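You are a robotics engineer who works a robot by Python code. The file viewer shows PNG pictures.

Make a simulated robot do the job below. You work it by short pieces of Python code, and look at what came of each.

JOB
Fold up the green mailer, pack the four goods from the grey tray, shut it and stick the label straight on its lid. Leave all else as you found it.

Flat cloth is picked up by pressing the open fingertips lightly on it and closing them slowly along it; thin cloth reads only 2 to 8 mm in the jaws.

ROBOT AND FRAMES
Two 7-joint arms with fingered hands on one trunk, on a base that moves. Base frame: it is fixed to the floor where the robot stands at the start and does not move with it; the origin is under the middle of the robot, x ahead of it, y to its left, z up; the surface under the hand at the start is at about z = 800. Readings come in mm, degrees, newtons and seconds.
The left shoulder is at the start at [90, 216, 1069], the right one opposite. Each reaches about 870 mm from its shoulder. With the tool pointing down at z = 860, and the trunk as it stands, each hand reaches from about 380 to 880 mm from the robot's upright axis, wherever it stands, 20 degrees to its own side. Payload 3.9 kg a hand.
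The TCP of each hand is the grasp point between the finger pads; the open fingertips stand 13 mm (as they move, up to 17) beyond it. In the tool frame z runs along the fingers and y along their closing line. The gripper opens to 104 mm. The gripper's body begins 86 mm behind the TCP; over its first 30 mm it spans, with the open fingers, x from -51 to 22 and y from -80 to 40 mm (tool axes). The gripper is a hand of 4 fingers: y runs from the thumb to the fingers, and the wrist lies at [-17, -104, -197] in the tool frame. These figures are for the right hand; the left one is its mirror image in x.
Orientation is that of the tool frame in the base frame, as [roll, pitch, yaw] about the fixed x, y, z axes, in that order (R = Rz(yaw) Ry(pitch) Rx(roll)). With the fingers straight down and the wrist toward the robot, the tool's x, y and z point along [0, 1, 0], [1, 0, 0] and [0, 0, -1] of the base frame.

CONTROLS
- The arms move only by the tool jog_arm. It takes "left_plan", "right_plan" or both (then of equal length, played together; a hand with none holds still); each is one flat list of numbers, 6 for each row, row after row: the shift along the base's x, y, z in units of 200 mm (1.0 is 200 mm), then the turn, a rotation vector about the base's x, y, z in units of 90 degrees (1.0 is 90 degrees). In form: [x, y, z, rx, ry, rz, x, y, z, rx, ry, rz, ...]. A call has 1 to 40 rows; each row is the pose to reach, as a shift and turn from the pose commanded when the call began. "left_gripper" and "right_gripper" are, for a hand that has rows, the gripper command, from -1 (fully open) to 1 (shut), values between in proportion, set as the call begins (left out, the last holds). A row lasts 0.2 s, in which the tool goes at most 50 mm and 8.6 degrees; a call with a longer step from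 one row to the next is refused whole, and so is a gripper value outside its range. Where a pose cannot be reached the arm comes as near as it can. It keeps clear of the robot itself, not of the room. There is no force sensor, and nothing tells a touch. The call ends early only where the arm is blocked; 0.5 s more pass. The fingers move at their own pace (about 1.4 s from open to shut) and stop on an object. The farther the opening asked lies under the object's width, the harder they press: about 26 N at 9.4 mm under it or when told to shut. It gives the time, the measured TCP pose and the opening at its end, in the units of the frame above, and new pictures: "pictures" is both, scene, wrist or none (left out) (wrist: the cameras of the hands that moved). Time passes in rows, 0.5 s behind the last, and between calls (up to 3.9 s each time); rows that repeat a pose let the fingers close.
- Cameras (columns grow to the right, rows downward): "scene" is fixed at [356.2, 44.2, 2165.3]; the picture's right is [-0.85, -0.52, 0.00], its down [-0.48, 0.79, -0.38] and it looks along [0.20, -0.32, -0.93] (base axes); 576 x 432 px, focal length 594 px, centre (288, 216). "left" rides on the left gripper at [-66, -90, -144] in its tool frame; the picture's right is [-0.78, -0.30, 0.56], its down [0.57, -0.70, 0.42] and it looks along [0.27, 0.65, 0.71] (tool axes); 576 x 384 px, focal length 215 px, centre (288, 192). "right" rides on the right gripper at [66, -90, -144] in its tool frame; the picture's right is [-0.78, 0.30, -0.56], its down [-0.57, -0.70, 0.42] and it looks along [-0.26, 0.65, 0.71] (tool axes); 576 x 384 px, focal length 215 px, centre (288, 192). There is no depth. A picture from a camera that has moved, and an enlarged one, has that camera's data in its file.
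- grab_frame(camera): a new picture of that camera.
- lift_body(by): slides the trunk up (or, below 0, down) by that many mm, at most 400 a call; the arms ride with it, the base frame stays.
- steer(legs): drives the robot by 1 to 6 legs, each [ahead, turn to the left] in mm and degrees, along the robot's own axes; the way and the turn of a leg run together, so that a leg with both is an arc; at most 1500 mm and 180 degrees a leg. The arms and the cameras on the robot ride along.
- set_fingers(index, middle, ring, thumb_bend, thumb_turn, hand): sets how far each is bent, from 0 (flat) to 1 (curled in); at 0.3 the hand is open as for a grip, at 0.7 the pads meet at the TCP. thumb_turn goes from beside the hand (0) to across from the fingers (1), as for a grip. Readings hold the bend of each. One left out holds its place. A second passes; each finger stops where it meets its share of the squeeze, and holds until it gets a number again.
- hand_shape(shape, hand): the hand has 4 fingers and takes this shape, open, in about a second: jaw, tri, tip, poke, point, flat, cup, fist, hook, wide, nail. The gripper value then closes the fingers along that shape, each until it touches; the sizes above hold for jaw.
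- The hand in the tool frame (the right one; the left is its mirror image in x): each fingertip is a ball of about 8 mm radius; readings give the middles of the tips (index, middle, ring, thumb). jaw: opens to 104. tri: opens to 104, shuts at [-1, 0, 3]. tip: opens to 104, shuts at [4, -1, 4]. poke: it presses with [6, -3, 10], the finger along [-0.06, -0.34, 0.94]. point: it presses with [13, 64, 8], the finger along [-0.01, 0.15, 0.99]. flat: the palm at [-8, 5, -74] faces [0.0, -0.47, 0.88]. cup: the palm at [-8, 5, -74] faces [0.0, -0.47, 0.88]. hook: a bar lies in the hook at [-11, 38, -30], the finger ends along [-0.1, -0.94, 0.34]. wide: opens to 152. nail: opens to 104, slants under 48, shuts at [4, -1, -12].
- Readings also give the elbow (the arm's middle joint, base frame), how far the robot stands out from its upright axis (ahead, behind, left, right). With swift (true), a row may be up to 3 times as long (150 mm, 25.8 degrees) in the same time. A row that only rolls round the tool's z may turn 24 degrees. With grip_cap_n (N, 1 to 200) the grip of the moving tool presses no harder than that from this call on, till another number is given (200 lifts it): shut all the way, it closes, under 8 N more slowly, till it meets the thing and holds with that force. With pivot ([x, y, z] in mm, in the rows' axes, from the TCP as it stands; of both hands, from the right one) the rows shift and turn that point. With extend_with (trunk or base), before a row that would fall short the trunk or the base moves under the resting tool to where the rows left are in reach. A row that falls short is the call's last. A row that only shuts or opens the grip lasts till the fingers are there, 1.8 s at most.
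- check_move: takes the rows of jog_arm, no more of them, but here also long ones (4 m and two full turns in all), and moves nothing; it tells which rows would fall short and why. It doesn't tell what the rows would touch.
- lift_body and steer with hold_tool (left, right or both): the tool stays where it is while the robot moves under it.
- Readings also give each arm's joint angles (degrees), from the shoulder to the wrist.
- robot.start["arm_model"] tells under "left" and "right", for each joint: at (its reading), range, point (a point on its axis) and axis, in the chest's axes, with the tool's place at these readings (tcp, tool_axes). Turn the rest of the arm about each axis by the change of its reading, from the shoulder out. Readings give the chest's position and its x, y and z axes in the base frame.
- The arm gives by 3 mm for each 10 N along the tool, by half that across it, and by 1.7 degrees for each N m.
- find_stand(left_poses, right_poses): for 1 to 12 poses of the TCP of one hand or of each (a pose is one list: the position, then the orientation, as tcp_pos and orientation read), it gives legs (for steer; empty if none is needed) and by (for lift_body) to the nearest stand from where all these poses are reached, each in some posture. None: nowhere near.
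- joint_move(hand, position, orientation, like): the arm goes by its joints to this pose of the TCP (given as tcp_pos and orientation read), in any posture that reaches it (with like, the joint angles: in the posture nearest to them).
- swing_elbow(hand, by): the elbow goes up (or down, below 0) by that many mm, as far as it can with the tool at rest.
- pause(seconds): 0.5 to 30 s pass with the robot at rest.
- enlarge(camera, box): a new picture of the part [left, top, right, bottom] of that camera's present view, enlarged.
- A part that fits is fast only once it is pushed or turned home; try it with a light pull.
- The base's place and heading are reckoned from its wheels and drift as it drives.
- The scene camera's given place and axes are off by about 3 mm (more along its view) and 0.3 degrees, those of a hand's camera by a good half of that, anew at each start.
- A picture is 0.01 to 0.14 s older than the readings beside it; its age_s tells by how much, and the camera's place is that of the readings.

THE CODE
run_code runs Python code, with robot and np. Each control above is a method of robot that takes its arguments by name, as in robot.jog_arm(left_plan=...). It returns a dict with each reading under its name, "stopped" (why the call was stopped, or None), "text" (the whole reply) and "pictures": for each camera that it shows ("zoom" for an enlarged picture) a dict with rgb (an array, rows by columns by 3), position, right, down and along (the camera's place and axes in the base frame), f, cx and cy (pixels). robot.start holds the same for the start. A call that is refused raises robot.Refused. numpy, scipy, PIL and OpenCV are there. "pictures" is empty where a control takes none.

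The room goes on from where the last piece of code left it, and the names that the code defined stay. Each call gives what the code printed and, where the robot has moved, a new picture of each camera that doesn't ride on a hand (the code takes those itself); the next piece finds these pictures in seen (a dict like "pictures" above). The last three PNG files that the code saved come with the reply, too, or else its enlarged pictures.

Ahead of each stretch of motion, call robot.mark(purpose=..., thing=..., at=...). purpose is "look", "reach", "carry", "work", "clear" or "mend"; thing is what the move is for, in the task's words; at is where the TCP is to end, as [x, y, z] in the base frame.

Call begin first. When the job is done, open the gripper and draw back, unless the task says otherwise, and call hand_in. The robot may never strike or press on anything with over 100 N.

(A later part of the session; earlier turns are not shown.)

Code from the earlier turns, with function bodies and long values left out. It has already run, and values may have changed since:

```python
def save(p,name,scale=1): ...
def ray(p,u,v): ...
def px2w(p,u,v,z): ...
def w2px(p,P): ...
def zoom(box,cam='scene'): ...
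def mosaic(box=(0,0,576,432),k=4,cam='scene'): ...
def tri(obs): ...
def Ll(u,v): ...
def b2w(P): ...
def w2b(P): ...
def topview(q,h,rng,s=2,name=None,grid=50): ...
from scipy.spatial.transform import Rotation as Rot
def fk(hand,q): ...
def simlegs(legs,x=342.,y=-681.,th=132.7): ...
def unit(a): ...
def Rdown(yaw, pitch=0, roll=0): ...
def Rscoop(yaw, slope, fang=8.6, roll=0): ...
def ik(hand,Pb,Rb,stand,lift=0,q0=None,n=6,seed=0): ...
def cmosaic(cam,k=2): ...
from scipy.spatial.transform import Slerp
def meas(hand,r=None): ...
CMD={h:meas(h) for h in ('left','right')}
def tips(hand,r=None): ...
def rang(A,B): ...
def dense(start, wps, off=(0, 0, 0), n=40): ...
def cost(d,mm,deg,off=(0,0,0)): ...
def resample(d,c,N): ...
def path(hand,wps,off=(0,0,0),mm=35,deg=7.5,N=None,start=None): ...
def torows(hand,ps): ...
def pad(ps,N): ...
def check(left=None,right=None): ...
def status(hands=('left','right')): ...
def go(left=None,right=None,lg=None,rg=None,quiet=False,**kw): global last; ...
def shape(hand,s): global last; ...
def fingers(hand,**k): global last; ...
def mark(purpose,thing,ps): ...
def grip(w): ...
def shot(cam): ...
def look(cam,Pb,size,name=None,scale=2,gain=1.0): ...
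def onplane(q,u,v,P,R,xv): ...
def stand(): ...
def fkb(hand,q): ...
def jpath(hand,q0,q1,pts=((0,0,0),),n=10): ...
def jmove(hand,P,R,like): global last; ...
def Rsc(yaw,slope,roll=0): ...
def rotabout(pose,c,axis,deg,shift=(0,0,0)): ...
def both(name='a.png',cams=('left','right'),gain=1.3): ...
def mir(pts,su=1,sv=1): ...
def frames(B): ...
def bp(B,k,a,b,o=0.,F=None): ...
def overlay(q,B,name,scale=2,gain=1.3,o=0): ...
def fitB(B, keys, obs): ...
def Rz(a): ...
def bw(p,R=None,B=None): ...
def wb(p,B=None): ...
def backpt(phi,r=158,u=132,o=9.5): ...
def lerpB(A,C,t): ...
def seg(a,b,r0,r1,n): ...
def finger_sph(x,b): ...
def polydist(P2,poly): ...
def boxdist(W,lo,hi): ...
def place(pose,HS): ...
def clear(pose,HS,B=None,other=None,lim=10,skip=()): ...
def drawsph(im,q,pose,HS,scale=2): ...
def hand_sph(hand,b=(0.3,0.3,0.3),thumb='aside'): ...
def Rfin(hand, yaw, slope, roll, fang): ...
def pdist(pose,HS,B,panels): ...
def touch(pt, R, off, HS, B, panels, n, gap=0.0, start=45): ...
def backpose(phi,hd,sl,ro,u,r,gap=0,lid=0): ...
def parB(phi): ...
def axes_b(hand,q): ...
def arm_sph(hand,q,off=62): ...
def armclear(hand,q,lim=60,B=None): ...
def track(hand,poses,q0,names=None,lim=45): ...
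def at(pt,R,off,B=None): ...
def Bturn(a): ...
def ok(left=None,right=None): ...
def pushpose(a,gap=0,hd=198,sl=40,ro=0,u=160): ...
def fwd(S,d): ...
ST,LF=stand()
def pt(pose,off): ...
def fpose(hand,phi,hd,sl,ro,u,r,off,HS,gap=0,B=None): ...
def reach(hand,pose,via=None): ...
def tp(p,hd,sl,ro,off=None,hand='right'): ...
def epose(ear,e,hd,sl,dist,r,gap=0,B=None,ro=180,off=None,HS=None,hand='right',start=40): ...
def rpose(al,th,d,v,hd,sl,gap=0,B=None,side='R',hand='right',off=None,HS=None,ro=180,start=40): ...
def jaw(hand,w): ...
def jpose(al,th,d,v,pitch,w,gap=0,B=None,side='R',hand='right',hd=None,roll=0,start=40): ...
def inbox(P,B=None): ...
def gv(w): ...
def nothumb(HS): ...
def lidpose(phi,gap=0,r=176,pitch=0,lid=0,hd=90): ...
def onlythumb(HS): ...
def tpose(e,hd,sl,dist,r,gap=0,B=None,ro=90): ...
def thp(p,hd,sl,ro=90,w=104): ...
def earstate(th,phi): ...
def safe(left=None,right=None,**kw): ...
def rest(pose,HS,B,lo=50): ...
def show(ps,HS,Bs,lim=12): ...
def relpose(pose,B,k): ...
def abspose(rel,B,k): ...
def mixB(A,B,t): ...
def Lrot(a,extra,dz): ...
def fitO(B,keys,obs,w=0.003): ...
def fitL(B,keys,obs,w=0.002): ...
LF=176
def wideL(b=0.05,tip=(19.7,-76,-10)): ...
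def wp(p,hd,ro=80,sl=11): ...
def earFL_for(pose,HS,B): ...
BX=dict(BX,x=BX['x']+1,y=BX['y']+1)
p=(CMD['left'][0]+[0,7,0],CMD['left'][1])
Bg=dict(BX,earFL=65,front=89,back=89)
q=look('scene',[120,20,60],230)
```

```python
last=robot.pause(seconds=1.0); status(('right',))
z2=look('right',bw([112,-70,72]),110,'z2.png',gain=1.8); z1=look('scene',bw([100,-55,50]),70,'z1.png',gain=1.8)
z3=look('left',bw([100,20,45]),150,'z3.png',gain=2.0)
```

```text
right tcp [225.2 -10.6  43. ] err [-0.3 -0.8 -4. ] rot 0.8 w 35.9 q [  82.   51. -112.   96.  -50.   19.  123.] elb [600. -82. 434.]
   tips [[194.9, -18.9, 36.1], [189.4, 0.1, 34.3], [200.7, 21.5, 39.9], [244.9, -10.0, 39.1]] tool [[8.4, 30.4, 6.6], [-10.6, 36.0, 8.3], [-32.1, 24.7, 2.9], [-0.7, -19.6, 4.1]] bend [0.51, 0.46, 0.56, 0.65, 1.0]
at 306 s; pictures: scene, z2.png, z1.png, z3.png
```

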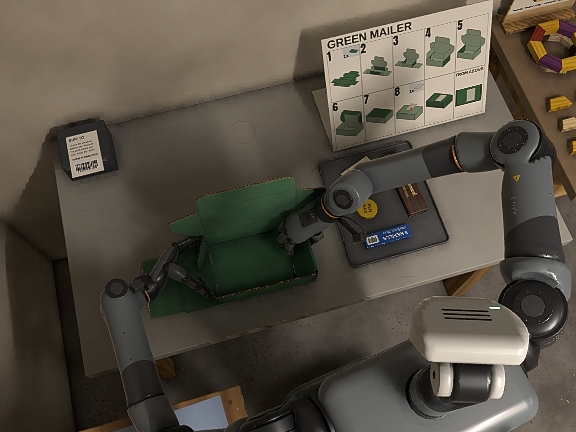

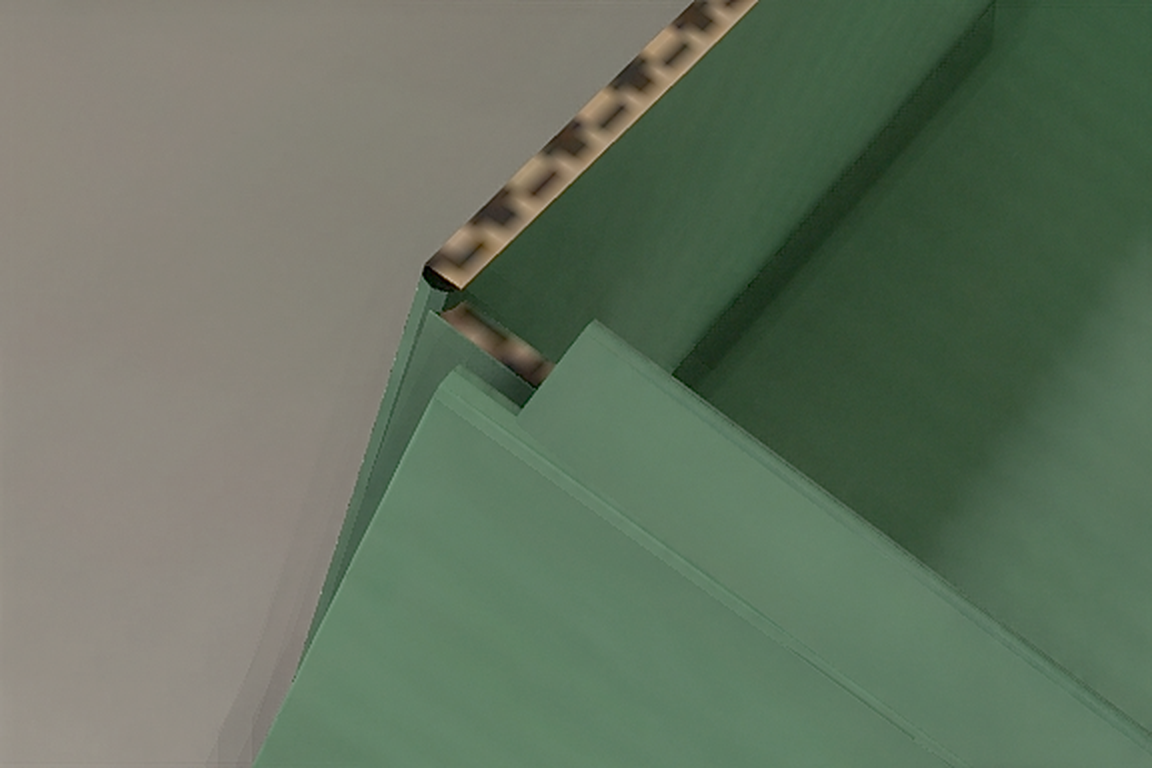

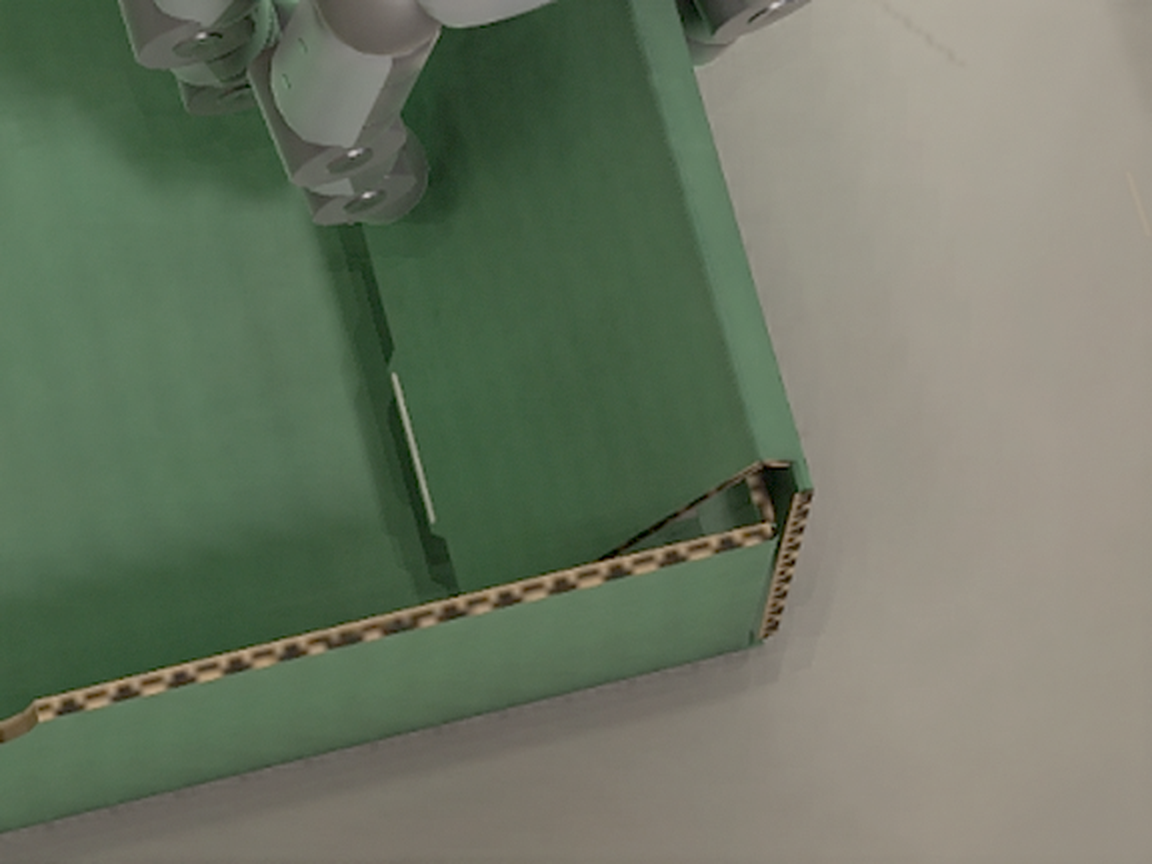

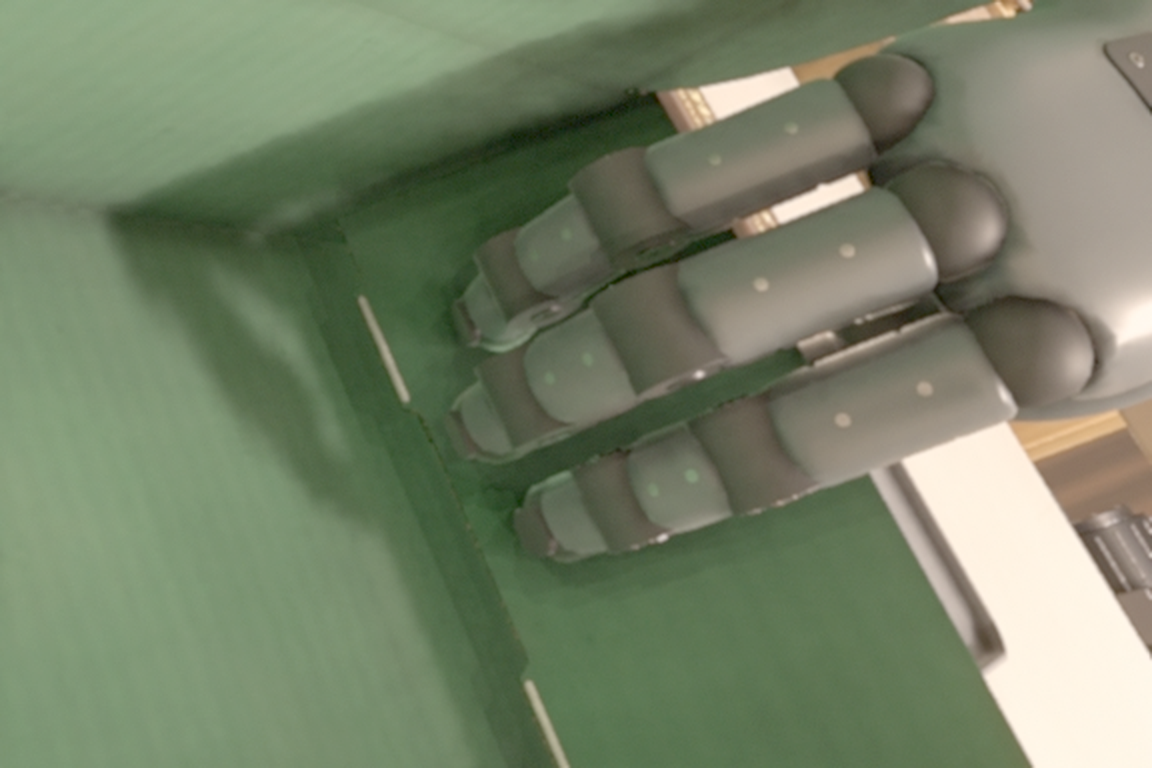

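```python
p=(CMD['right'][0]+[1,0,-3],CMD['right'][1])
mark('work','right inner wall of the mailer',[p])
safe(right=[p]*5,rg=1,grip_cap_n=200); status(('left',))
z2=look('right',bw([112,-70,72]),110,'z2.png',gain=1.8); z1=look('scene',bw([100,-55,50]),70,'z1.png',gain=1.8)
z3=look('left',bw([100,20,45]),150,'z3.png',gain=2.0)
```

```text
["right joints allow a turn about the tool's z of: [30.0, -360.0]"]
right tcp [226.4  -9.2  39.9] err [-0.2  0.7 -4.1] rot 0.7 w 11.6 q [  81.   51. -112.   95.  -50.   19.  123.] elb [600. -83. 432.]
   tips [[214.1, -17.1, 36.3], [213.5, 2.0, 38.3], [212.3, 22.7, 40.5], [235.1, -7.8, 39.6]] tool [[8.0, 12.2, 3.5], [-11.1, 12.9, 1.5], [-31.8, 14.2, -0.7], [-1.4, -8.7, 0.4]] bend [0.68, 0.67, 0.67, 0.67, 1.0]
left tcp [ 7.7  6.  64.7] err [0.7 0.1 0.5] rot 0.5 w 137.7 q [  9.  40.  -8.  81. 117. -70.   2.] elb [-138. -384.  207.]
   tips [[19.4, 82.7, 66.8], [18.5, 81.2, 41.1], [6.1, 76.3, 18.8], [-17.4, -64.1, 59.6]] tool [[-14.4, 76.1, -5.6], [10.9, 78.8, -1.1], [35.8, 75.6, -7.5], [19.5, -71.6, -8.1]] bend [0.16, 0.18, 0.18, 0.05, 1.0]
at 307 s; pictures: scene, z2.png, z1.png, z3.png
```

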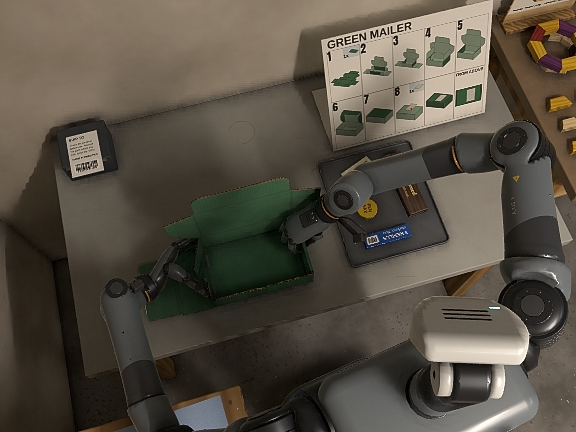

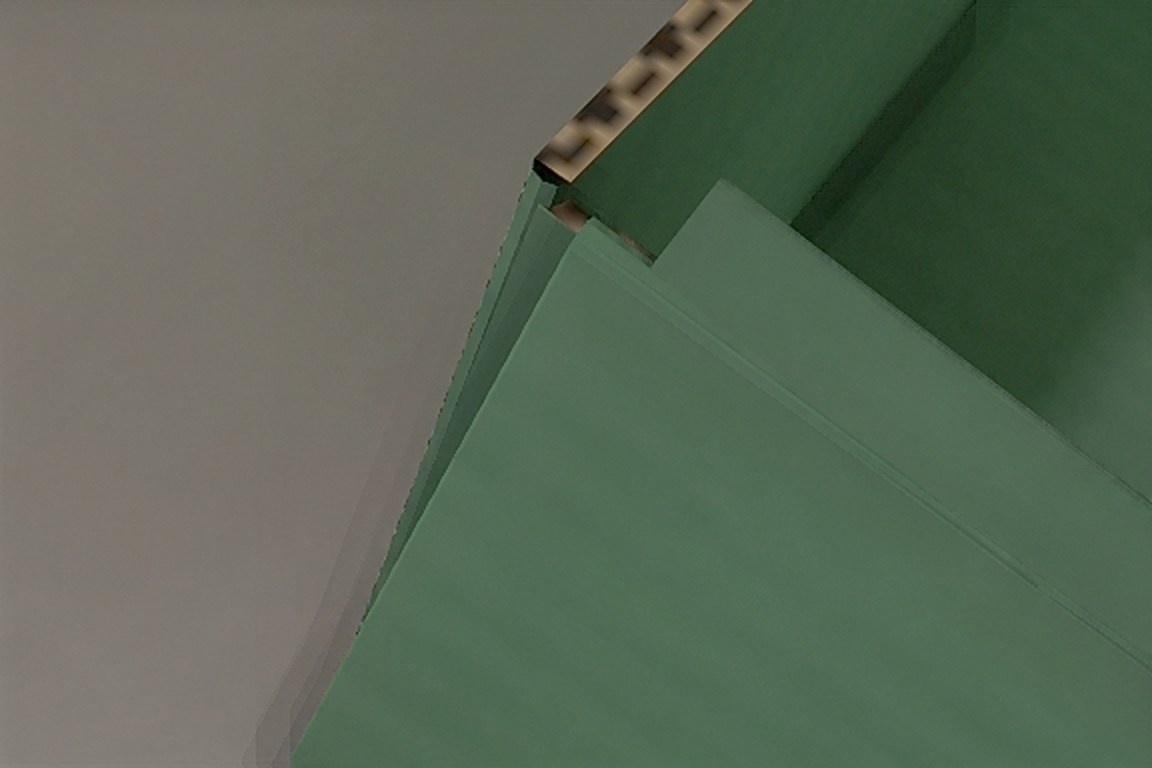

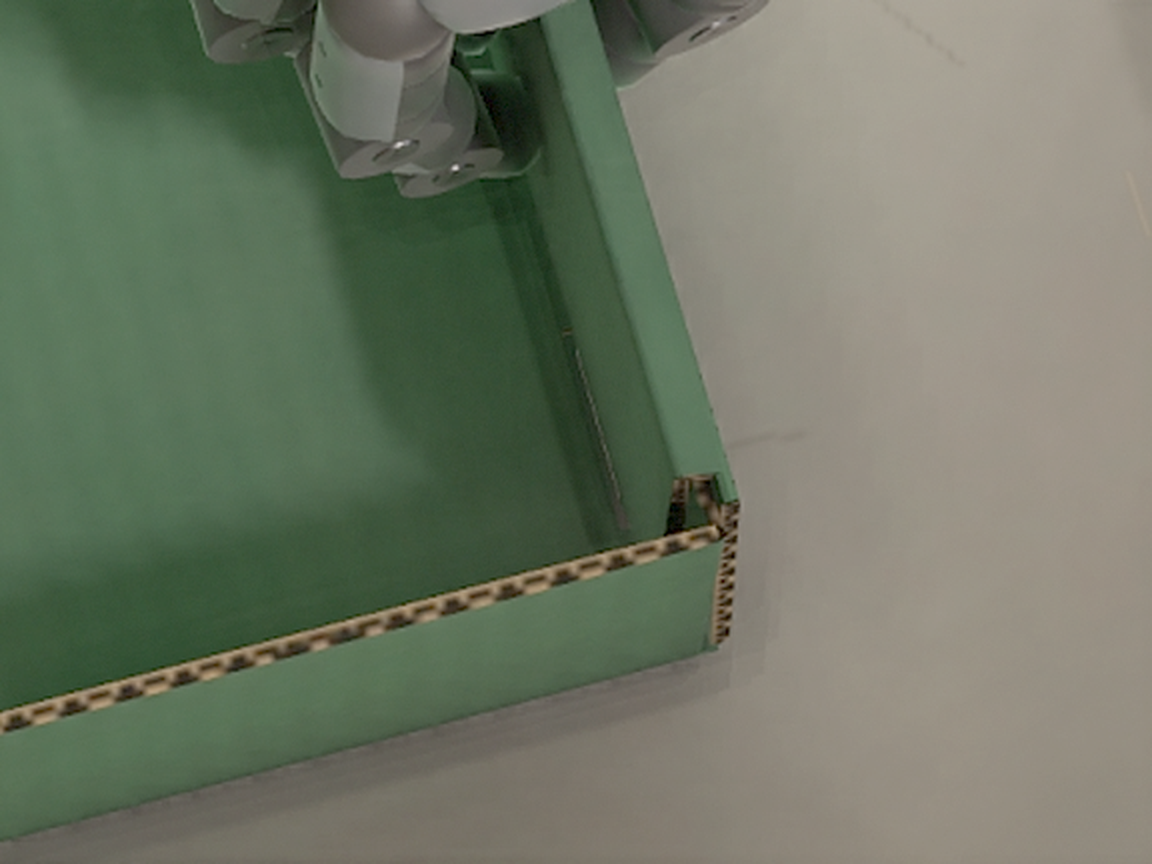

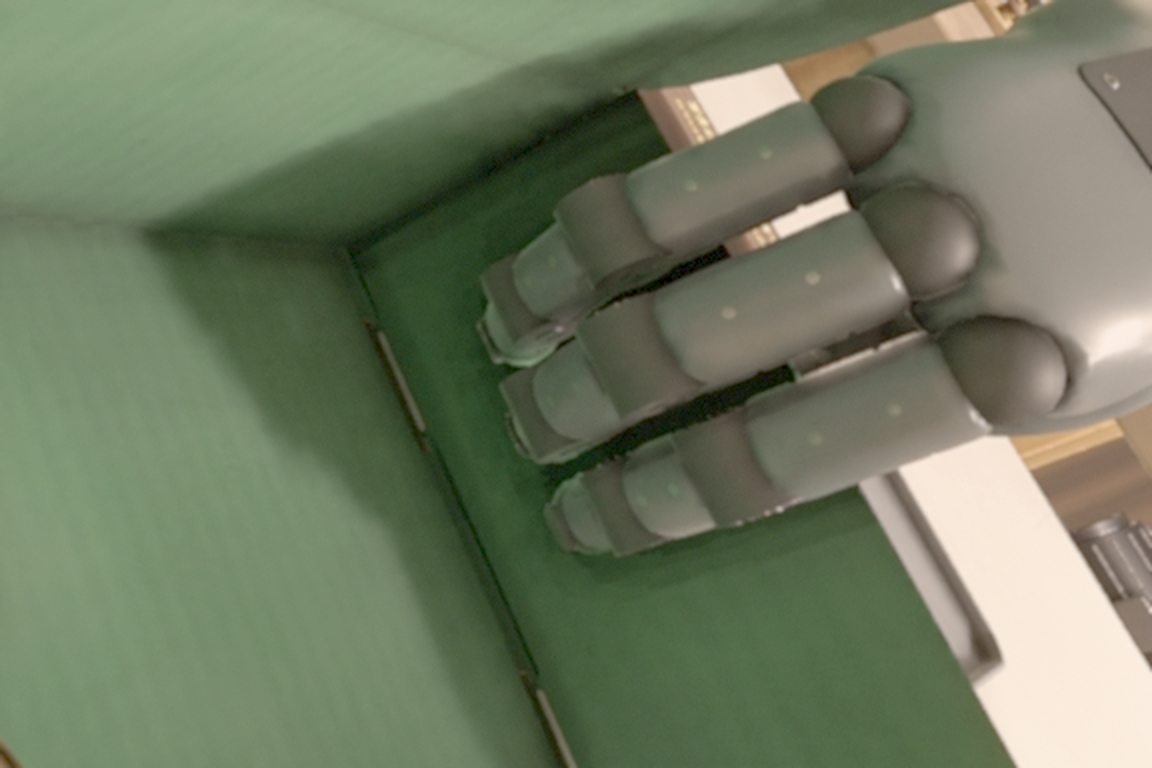

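```python
Bg=dict(BX,x=BX['x']-5,earFL=65,front=88,back=89,strR=70,inR=110)
q=look('scene',[120,20,60],230); overlay(q,Bg,'os.png')
pr=shot('right'); overlay(pr,Bg,'or.png')
z3=look('left',bw([110,-40,5]),60,'z3.png',gain=2.2)
```

```text
at 307 s; pictures: os.png, or.png, z3.png
```

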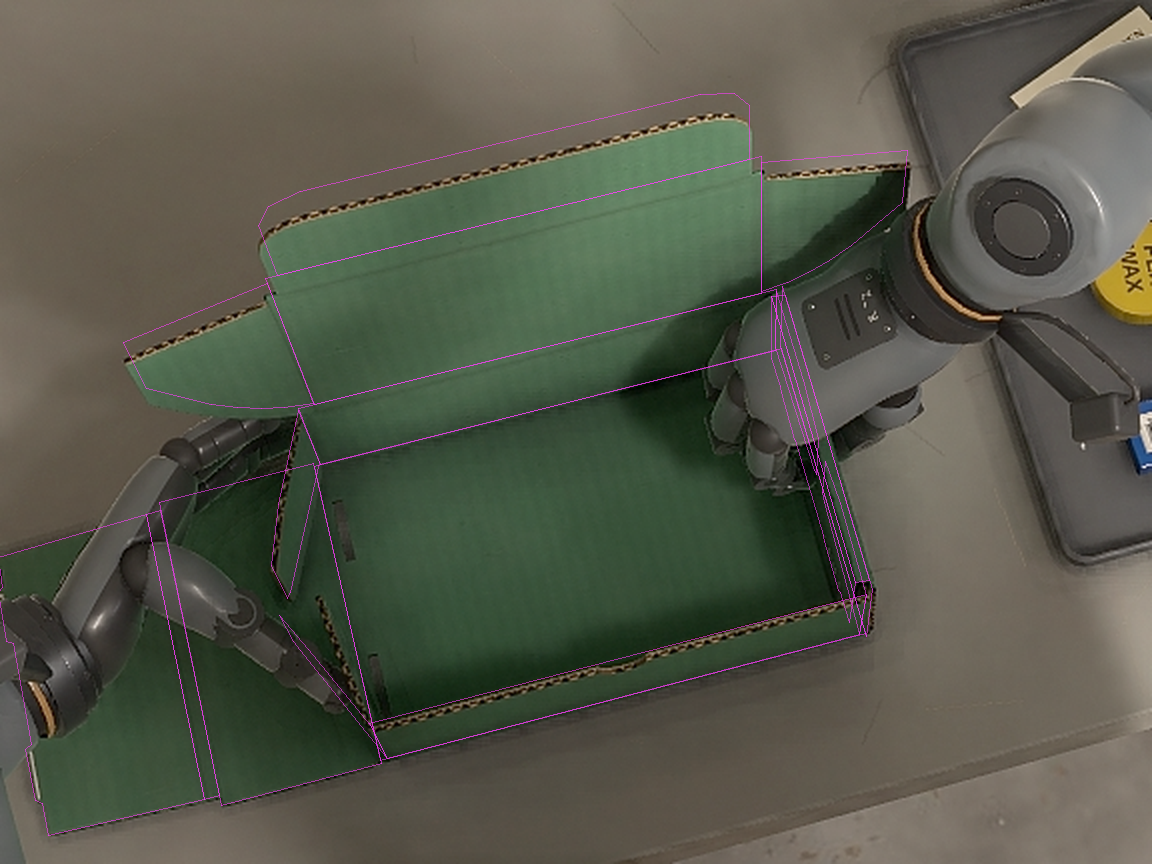

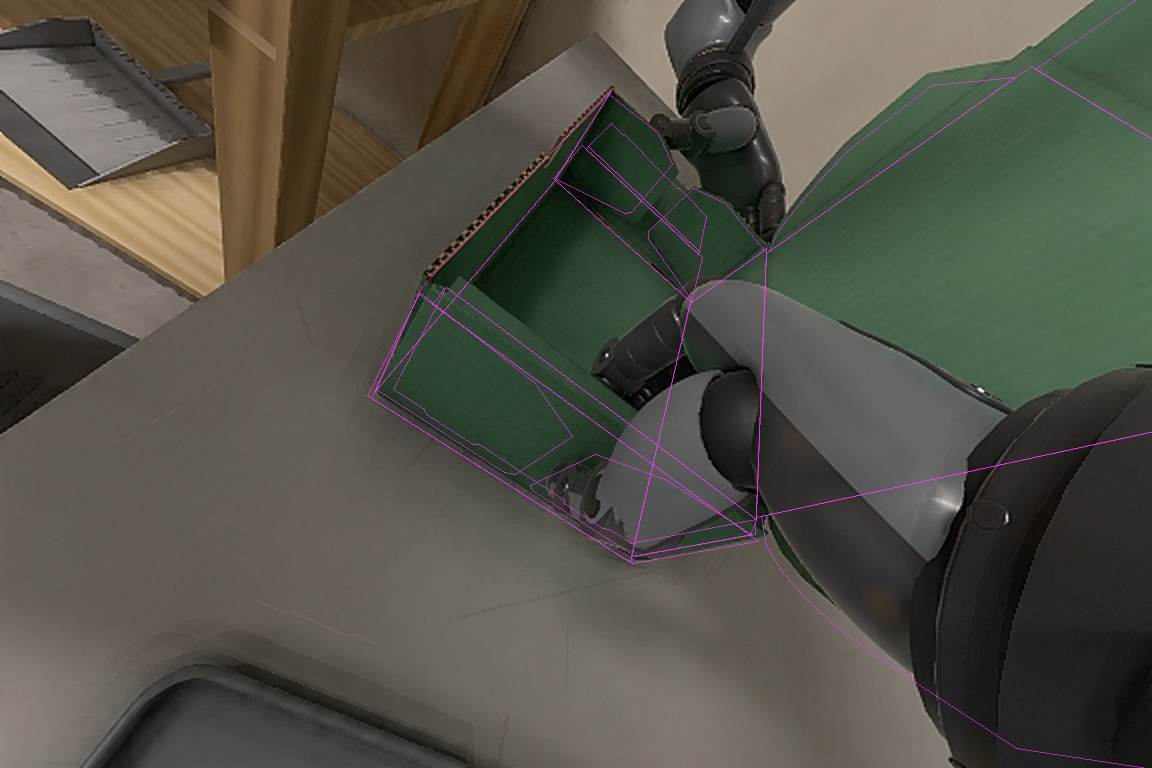

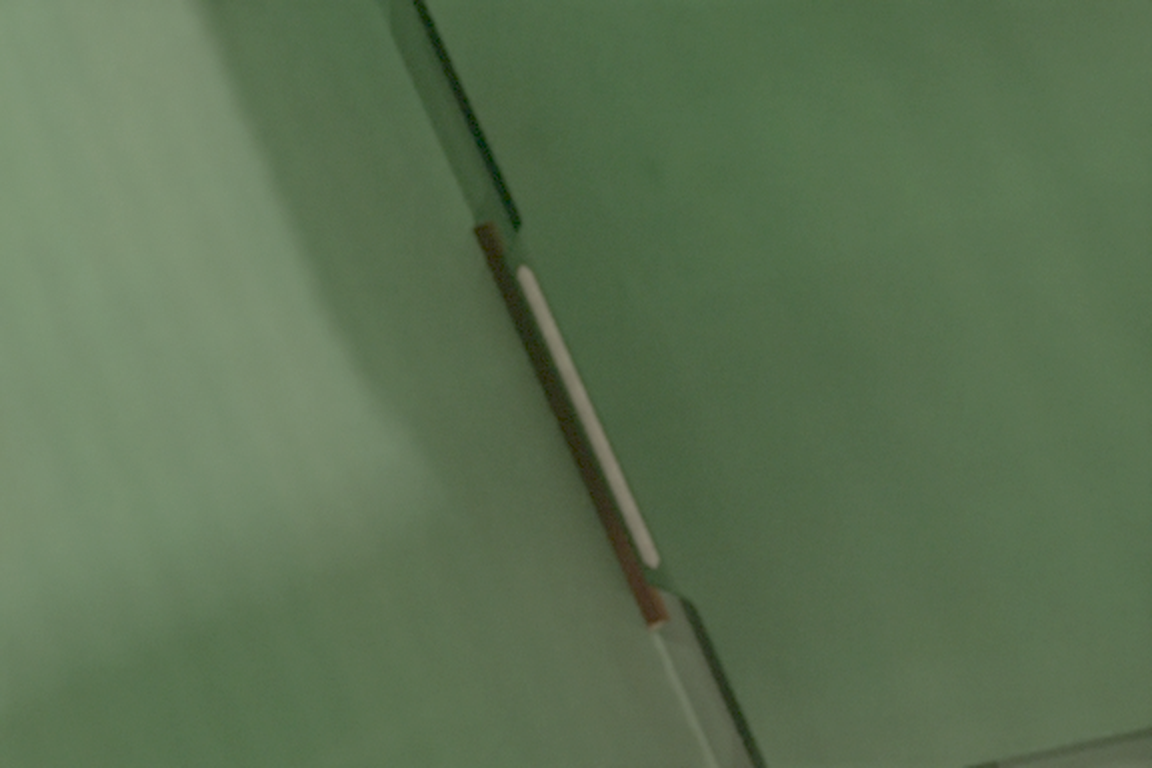

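```python
Rup=CMD['right']
p=(CMD['right'][0]+[1,0,-16],CMD['right'][1])
mark('work','tabs of the right side wall into their slots',[p])
safe(right=path('right',[p],N=5)); status(('left',))
z2=look('right',bw([108,-70,72]),110,'z2.png',gain=1.8); z1=look('scene',bw([100,-55,50]),70,'z1.png',gain=1.8)
z3=look('left',bw([110,-40,5]),60,'z3.png',gain=2.2)
```

```text
["right joints allow a turn about the tool's z of: [30.0, -360.0]"]
right tcp [226.7 -10.1  36.2] err [-0.8 -0.2  8.2] rot 0.7 w 11.5 q [  80.   50. -112.   94.  -50.   18.  121.] elb [601. -84. 429.]
   tips [[215.4, -17.9, 33.1], [215.5, 0.4, 34.7], [214.1, 20.6, 37.9], [235.5, -8.7, 35.8]] tool [[8.0, 11.3, 3.0], [-10.3, 11.3, 1.6], [-30.6, 12.9, -1.4], [-1.4, -8.7, 0.4]] bend [0.69, 0.68, 0.67, 0.67, 1.0]
left tcp [ 8.   5.3 64.9] err [ 1.  -0.5  0.7] rot 0.5 w 136.2 q [  9.  40.  -8.  80. 117. -70.   2.] elb [-137. -382.  210.]
   tips [[19.9, 82.0, 67.1], [19.0, 80.5, 41.4], [6.7, 75.7, 19.1], [-17.5, -65.6, 57.7]] tool [[-14.4, 76.1, -5.6], [10.9, 78.8, -1.1], [35.8, 75.6, -7.5], [21.6, -72.2, -7.8]] bend [0.18, 0.18, 0.18, 0.07, 1.0]
at 308 s; pictures: scene, z2.png, z1.png, z3.png
```

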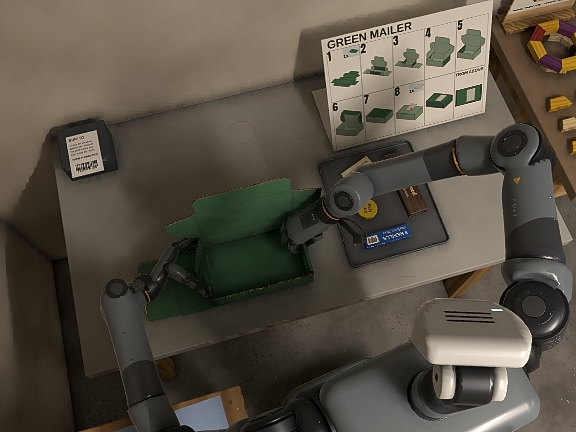

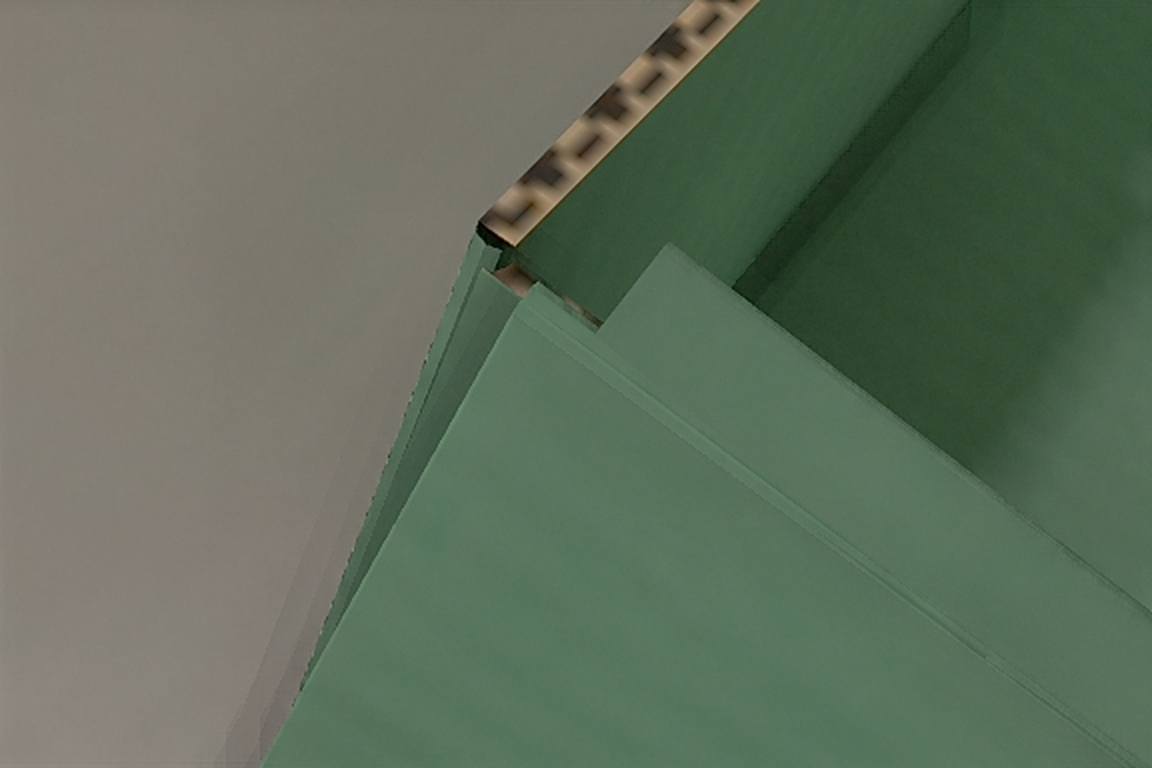

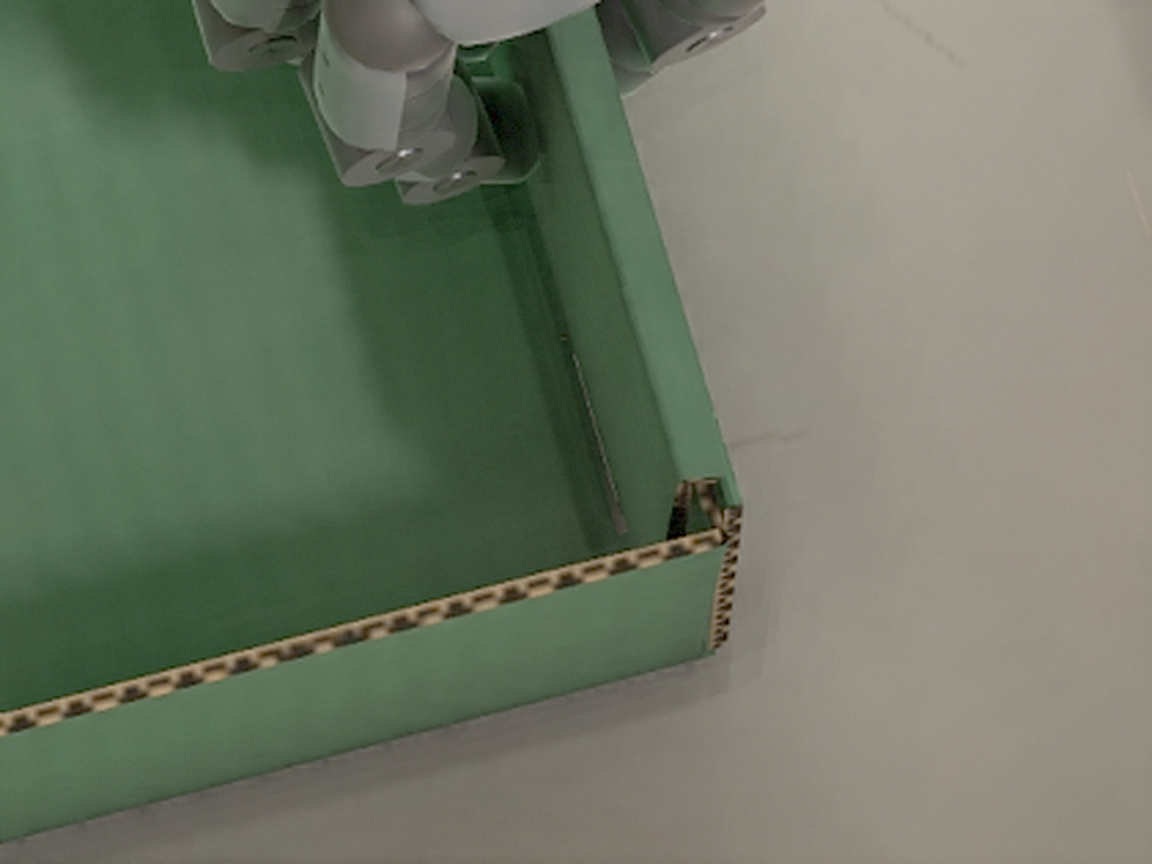

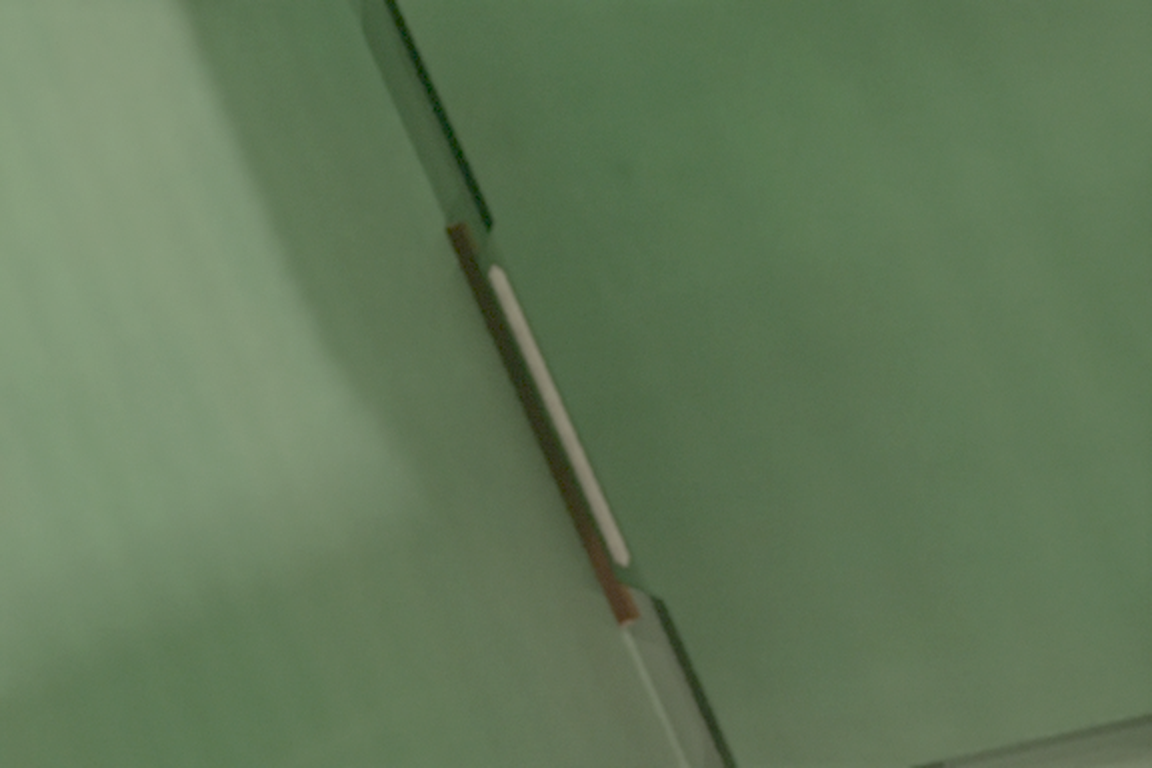

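```python
c=meas('right')[0]+[-1,0,-2]
p=rotabout(CMD['right'],CMD['right'][0]+[-1,0,-2],[0,1,0],-6); p=(p[0]+[0,0,-6],p[1]); print(p[1][:,1].round(2))
mark('work','tabs of the right side wall into their slots',[p])
safe(right=path('right',[p],N=4))
z2=look('right',bw([108,-70,72]),110,'z2.png',gain=1.8); z1=look('scene',bw([100,-55,50]),70,'z1.png',gain=1.8)
z3=look('left',bw([110,-40,5]),60,'z3.png',gain=2.2)
```

```text
[-0.99  0.01 -0.1 ]
["right joints allow a turn about the tool's z of: [20.0, -360.0]"]
right tcp [224.2 -10.7  34.9] err [-3.1 -0.9 12.8] rot 0.4 w 11.8 q [  87.   46. -118.   93.  -51.   19.  129.] elb [566. -72. 451.]
   tips [[214.0, -19.2, 30.9], [214.0, 0.1, 32.8], [214.4, 19.4, 34.9], [233.2, -9.6, 34.6]] tool [[8.6, 10.5, 3.0], [-10.7, 10.5, 1.1], [-30.0, 10.1, -0.9], [-1.2, -8.9, 1.2]] bend [0.7, 0.7, 0.69, 0.66, 1.0]
at 309 s; pictures: scene, z2.png, z1.png, z3.png
```

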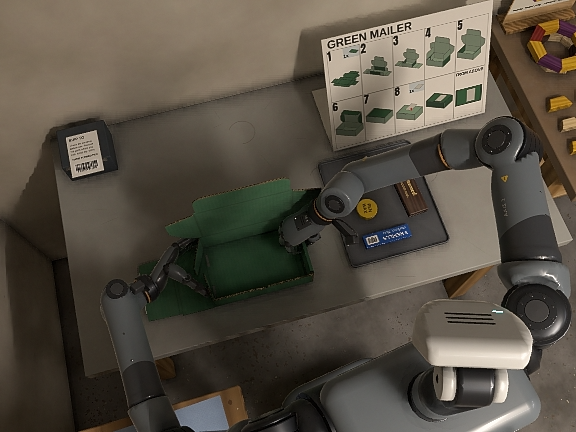

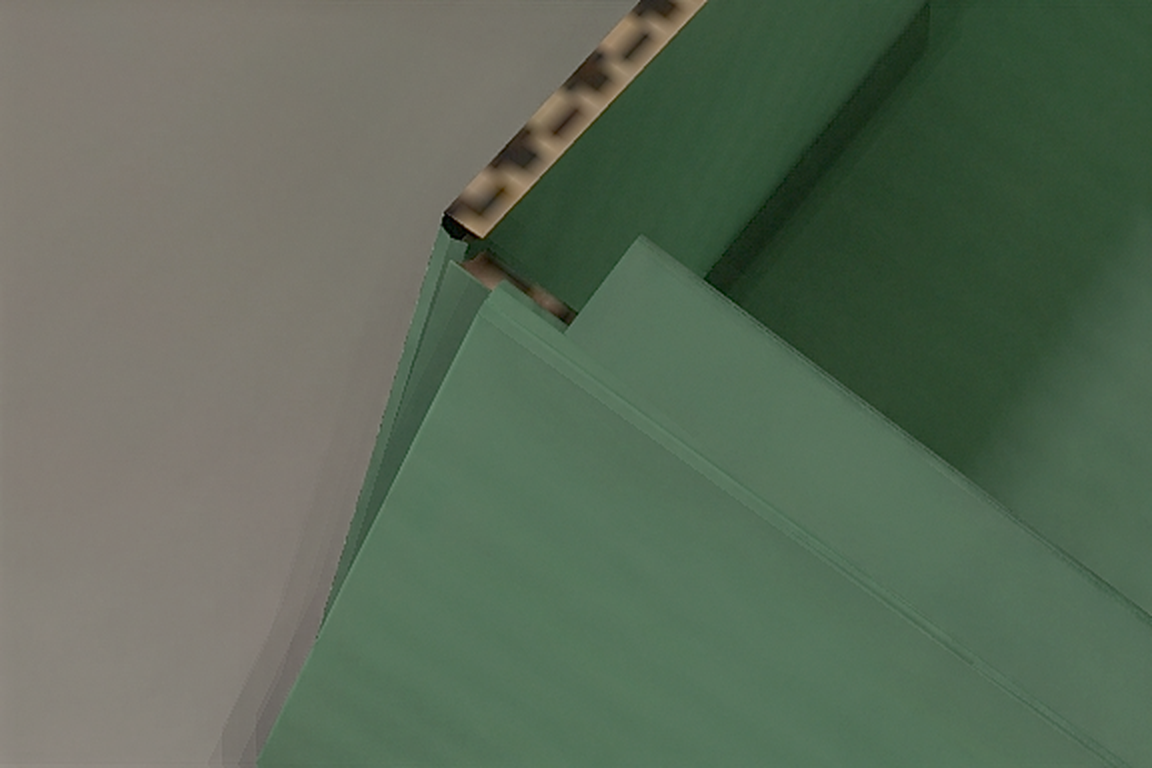

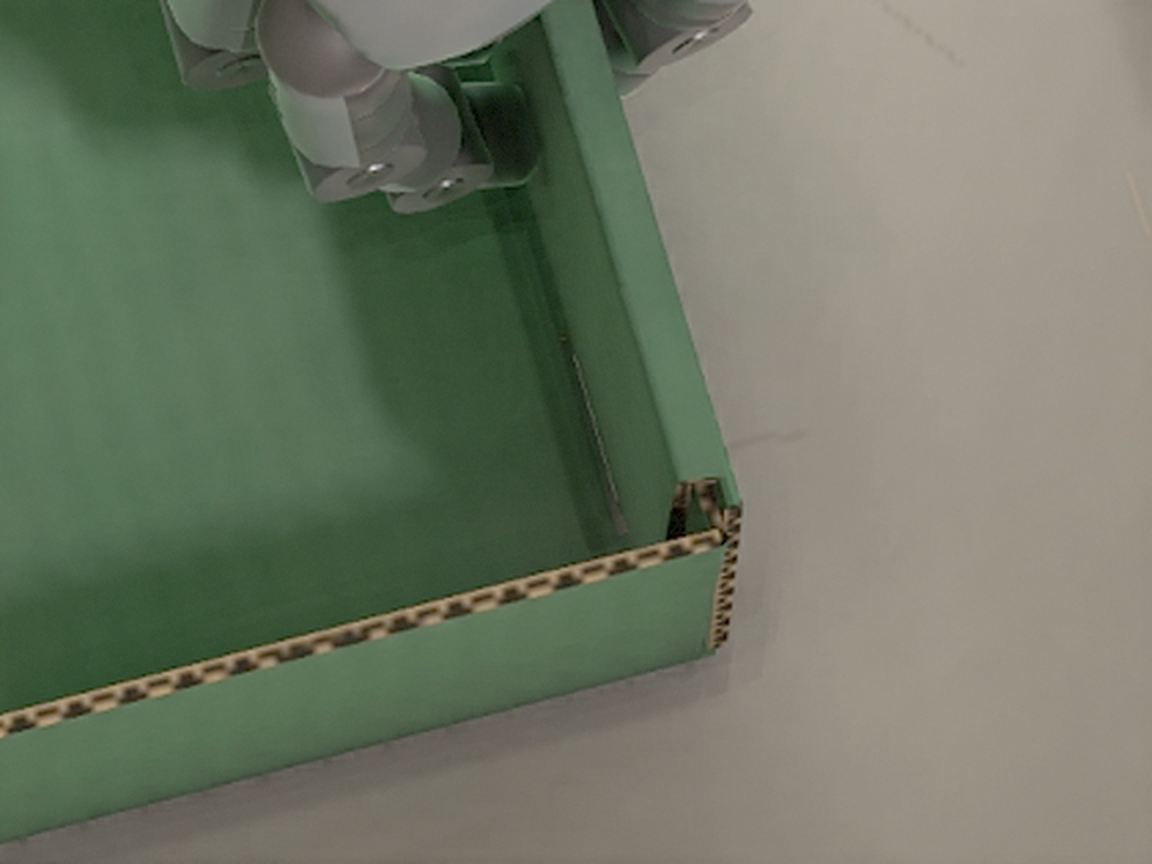

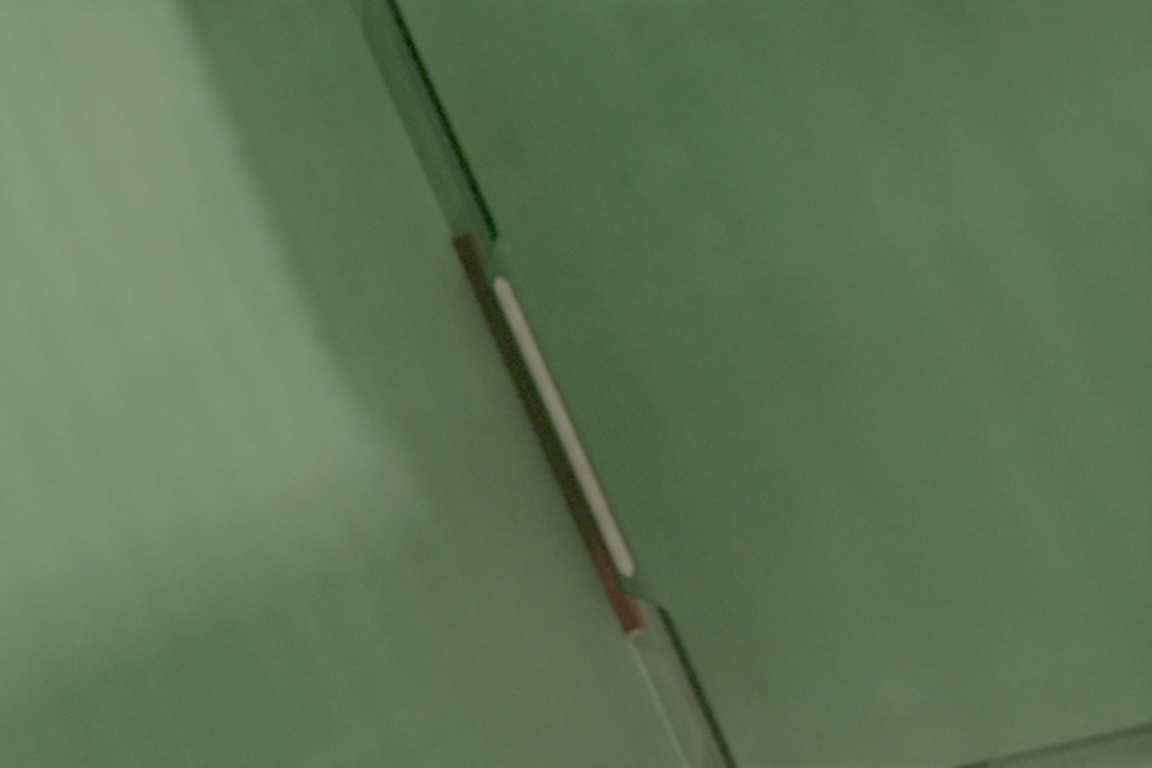

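```python
BX=dict(BX,x=111.5,y=-15.5,yaw=-0.5,earFL=45,earBL=66,front=86.5,back=90.5,strR=60,inR=120,outR=90,earFR=90,earBR=90)
Rm_=meas('right'); print(inbox(Rm_[0]))
HR8,_=jaw('right',8)
HP=hand_sph('left',(0.76,1,1),50); PK=np.array([-6,-3,10.])
Rhold=(CMD['right'][0]+[-1,0,9],Rz(BX['yaw'])@Rdown(180,0))
other=((Rm_[0],Rhold[1]),HR8)
for hd,pit in [(90,20),(90,30),(100,25),(75,25),(110,25)]:
    pose=at([111,-60,83],Rdown(hd,pit),PK)
    print(hd,pit,clear(pose,HP,BX,other=other,lim=25))
    o=ik('left',pose[0],pose[1],ST,LF,n=6)
    for e,c,qq,pts in o[:2]: print('   ',round(e,1),qq.round(),pts[3].round(),pts[5].round())
```

```text
[112.69094733   5.74659114  34.9       ]
90 20 {'indextip/front': 24, 'thumb/front': 13, 'thumbtip/front': 2, 'index/earFR': 23, 'indextip/earFR': 19, 'thumb/earFR': 16, 'thumbtip/earFR': 6, 'index/outR': 20, 'indextip/outR': 15, 'thumb/outR': 18, 'thumbtip/outR': 9, 'index/strR': 17, 'indextip/strR': 13, 'thumb/strR': 18, 'thumbtip/strR': 10, 'index/inR': 17, 'indextip/inR': 13, 'thumb/inR': 18, 'thumbtip/inR': 10, 'index/hand': 10, 'indextip/hand': 22, 'middle/hand': 20}
    0.0 [-14.  20. -57. 128. -43. -65.  51.] [ -11. -498.  147.] [ 198. -242.  242.]
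    0.0 [-14.  20. -57. 128. -43. -65.  51.] [ -11. -498.  147.] [ 198. -242.  242.]
90 30 {'index/front': 25, 'indextip/front': 21, 'thumb/front': 10, 'thumbtip/front': 0, 'index/earFR': 23, 'indextip/earFR': 19, 'thumb/earFR': 13, 'thumbtip/earFR': 4, 'index/outR': 20, 'indextip/outR': 15, 'thumb/outR': 16, 'thumbtip/outR': 8, 'index/strR': 17, 'indextip/strR': 12, 'thumb/strR': 17, 'thumbtip/strR': 10, 'index/inR': 17, 'indextip/inR': 12, 'thumb/inR': 17, 'thumbtip/inR': 9, 'index/hand': 19}
    0.0 [-14.  28. -60. 126. -56. -57.  67.] [ -46. -503.  159.] [ 198. -267.  211.]
    0.0 [-15.  26. -59. 125. -57. -56.  66.] [ -40. -510.  159.] [ 198. -267.  211.]
100 25 {'indextip/front': 23, 'thumb/front': 12, 'thumbtip/front': 2, 'index/earFR': 23, 'indextip/earFR': 19, 'thumb/earFR': 14, 'thumbtip/earFR': 3, 'index/outR': 20, 'indextip/outR': 15, 'thumb/outR': 15, 'thumbtip/outR': 6, 'index/strR': 17, 'indextip/strR': 13, 'thumb/strR': 18, 'thumbtip/strR': 9, 'index/inR': 17, 'indextip/inR': 13, 'thumb/inR': 18, 'thumbtip/inR': 9, 'index/hand': 13, 'indextip/hand': 23}
    0.0 [-15.  17. -60. 123. -57. -68.  64.] [   4. -502.  145.] [ 229. -257.  227.]
    0.0 [-15.  17. -60. 123. -57. -68.  64.] [   4. -502.  145.] [ 229. -257.  227.]
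75 25 {'indextip/front': 22, 'thumb/front': 9, 'thumbtip/front': -2, 'index/earFR': 23, 'indextip/earFR': 19, 'thumb/earFR': 18, 'thumbtip/earFR': 9, 'index/outR': 20, 'indextip/outR': 15, 'thumb/outR': 21, 'thumbtip/outR': 13, 'index/strR': 17, 'indextip/strR': 13, 'thumb/strR': 19, 'thumbtip/strR': 12, 'index/inR': 17, 'indextip/inR': 13, 'thumb/inR': 19, 'thumbtip/inR': 11, 'index/hand': 16, 'middle/hand': 19, 'ring/hand': 19}
    0.0 [ -8.  37. -57. 132. -34. -51.  55.] [ -96. -477.  178.] [ 152. -243.  227.]
    0.0 [-13.  33. -54. 132. -33. -49.  48.] [ -72. -498.  169.] [ 152. -243.  227.]
110 25 {'indextip/front': 24, 'thumb/front': 12, 'thumbtip/front': 1, 'index/earFR': 23, 'indextip/earFR': 19, 'thumb/earFR': 13, 'thumbtip/earFR': 2, 'index/outR': 20, 'indextip/outR': 15, 'thumb/outR': 14, 'thumbtip/outR': 4, 'index/strR': 17, 'indextip/strR': 13, 'thumb/strR': 18, 'thumbtip/strR': 9, 'index/inR': 17, 'indextip/inR': 13, 'thumb/inR': 18, 'thumbtip/inR': 9, 'index/hand': 12, 'indextip/hand': 22}
    0.0 [-15.  11. -61. 118. -64. -75.  69.] [  38. -499.  140.] [ 260. -253.  227.]
    0.0 [-15.  11. -61. 118. -64. -75.  69.] [  38. -499.  140.] [ 260. -253.  227.]
at 309 s; pictures: none, as the robot has not moved
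```

```python
HP=nothumb(hand_sph('left',(0.76,1,1),50))
P0,R0=CMD['left']
for hd,pit in [(75,25),(60,25),(45,25),(60,35)]:
    pose=at([111,-60,83],Rdown(hd,pit),PK)
    print(hd,pit,{k:v for k,v in clear(pose,HP,BX,other=other,lim=30).items() if 'hand' in k or 'lid' in k})
    Rm=Slerp([0,1],Rot.from_matrix([R0,pose[1]]))
    W=[(P0+[-85,0,6],R0),(P0+[-80,-50,80],Rm(0.3).as_matrix()),(bw([-40,-85,150]),Rm(0.7).as_matrix()),(pose[0]+[-15,-12,35],pose[1]),pose]
    L=path('left',W,mm=34); print(len(L),ok(left=L))
    o=ik('left',pose[0],pose[1],ST,LF,n=6)[0]; print('   ',o[2].round(),o[3][3].round(),o[3][5].round())
```

```text
75 25 {'index/hand': 16, 'indextip/hand': 25, 'middle/hand': 19, 'ring/hand': 19}
16 every row is in reach
    [ -8.  37. -57. 132. -34. -51.  55.] [ -96. -477.  178.] [ 152. -243.  227.]
60 25 {'index/hand': 17, 'indextip/hand': 26, 'middle/hand': 14, 'ring/hand': 9}
16 every row is in reach
    [ 16.  61. -71. 133. -27. -40.  74.] [-189. -383.  269.] [ 111. -219.  227.]
45 25 {'index/hand': 19, 'indextip/hand': 27, 'middle/hand': 10, 'ring/hand': -1}
16 every row is in reach
    [ 35.  70. -83. 129. -32. -21.  87.] [-211. -338.  337.] [  78. -186.  227.]
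60 35 {'index/hand': 25, 'indextip/hand': 29, 'middle/hand': 21, 'ring/hand': 15}
16 every row is in reach
    [ -0.  56. -59. 127. -50. -26.  83.] [-170. -446.  238.] [ 100. -239.  194.]
at 309 s; pictures: scene
```

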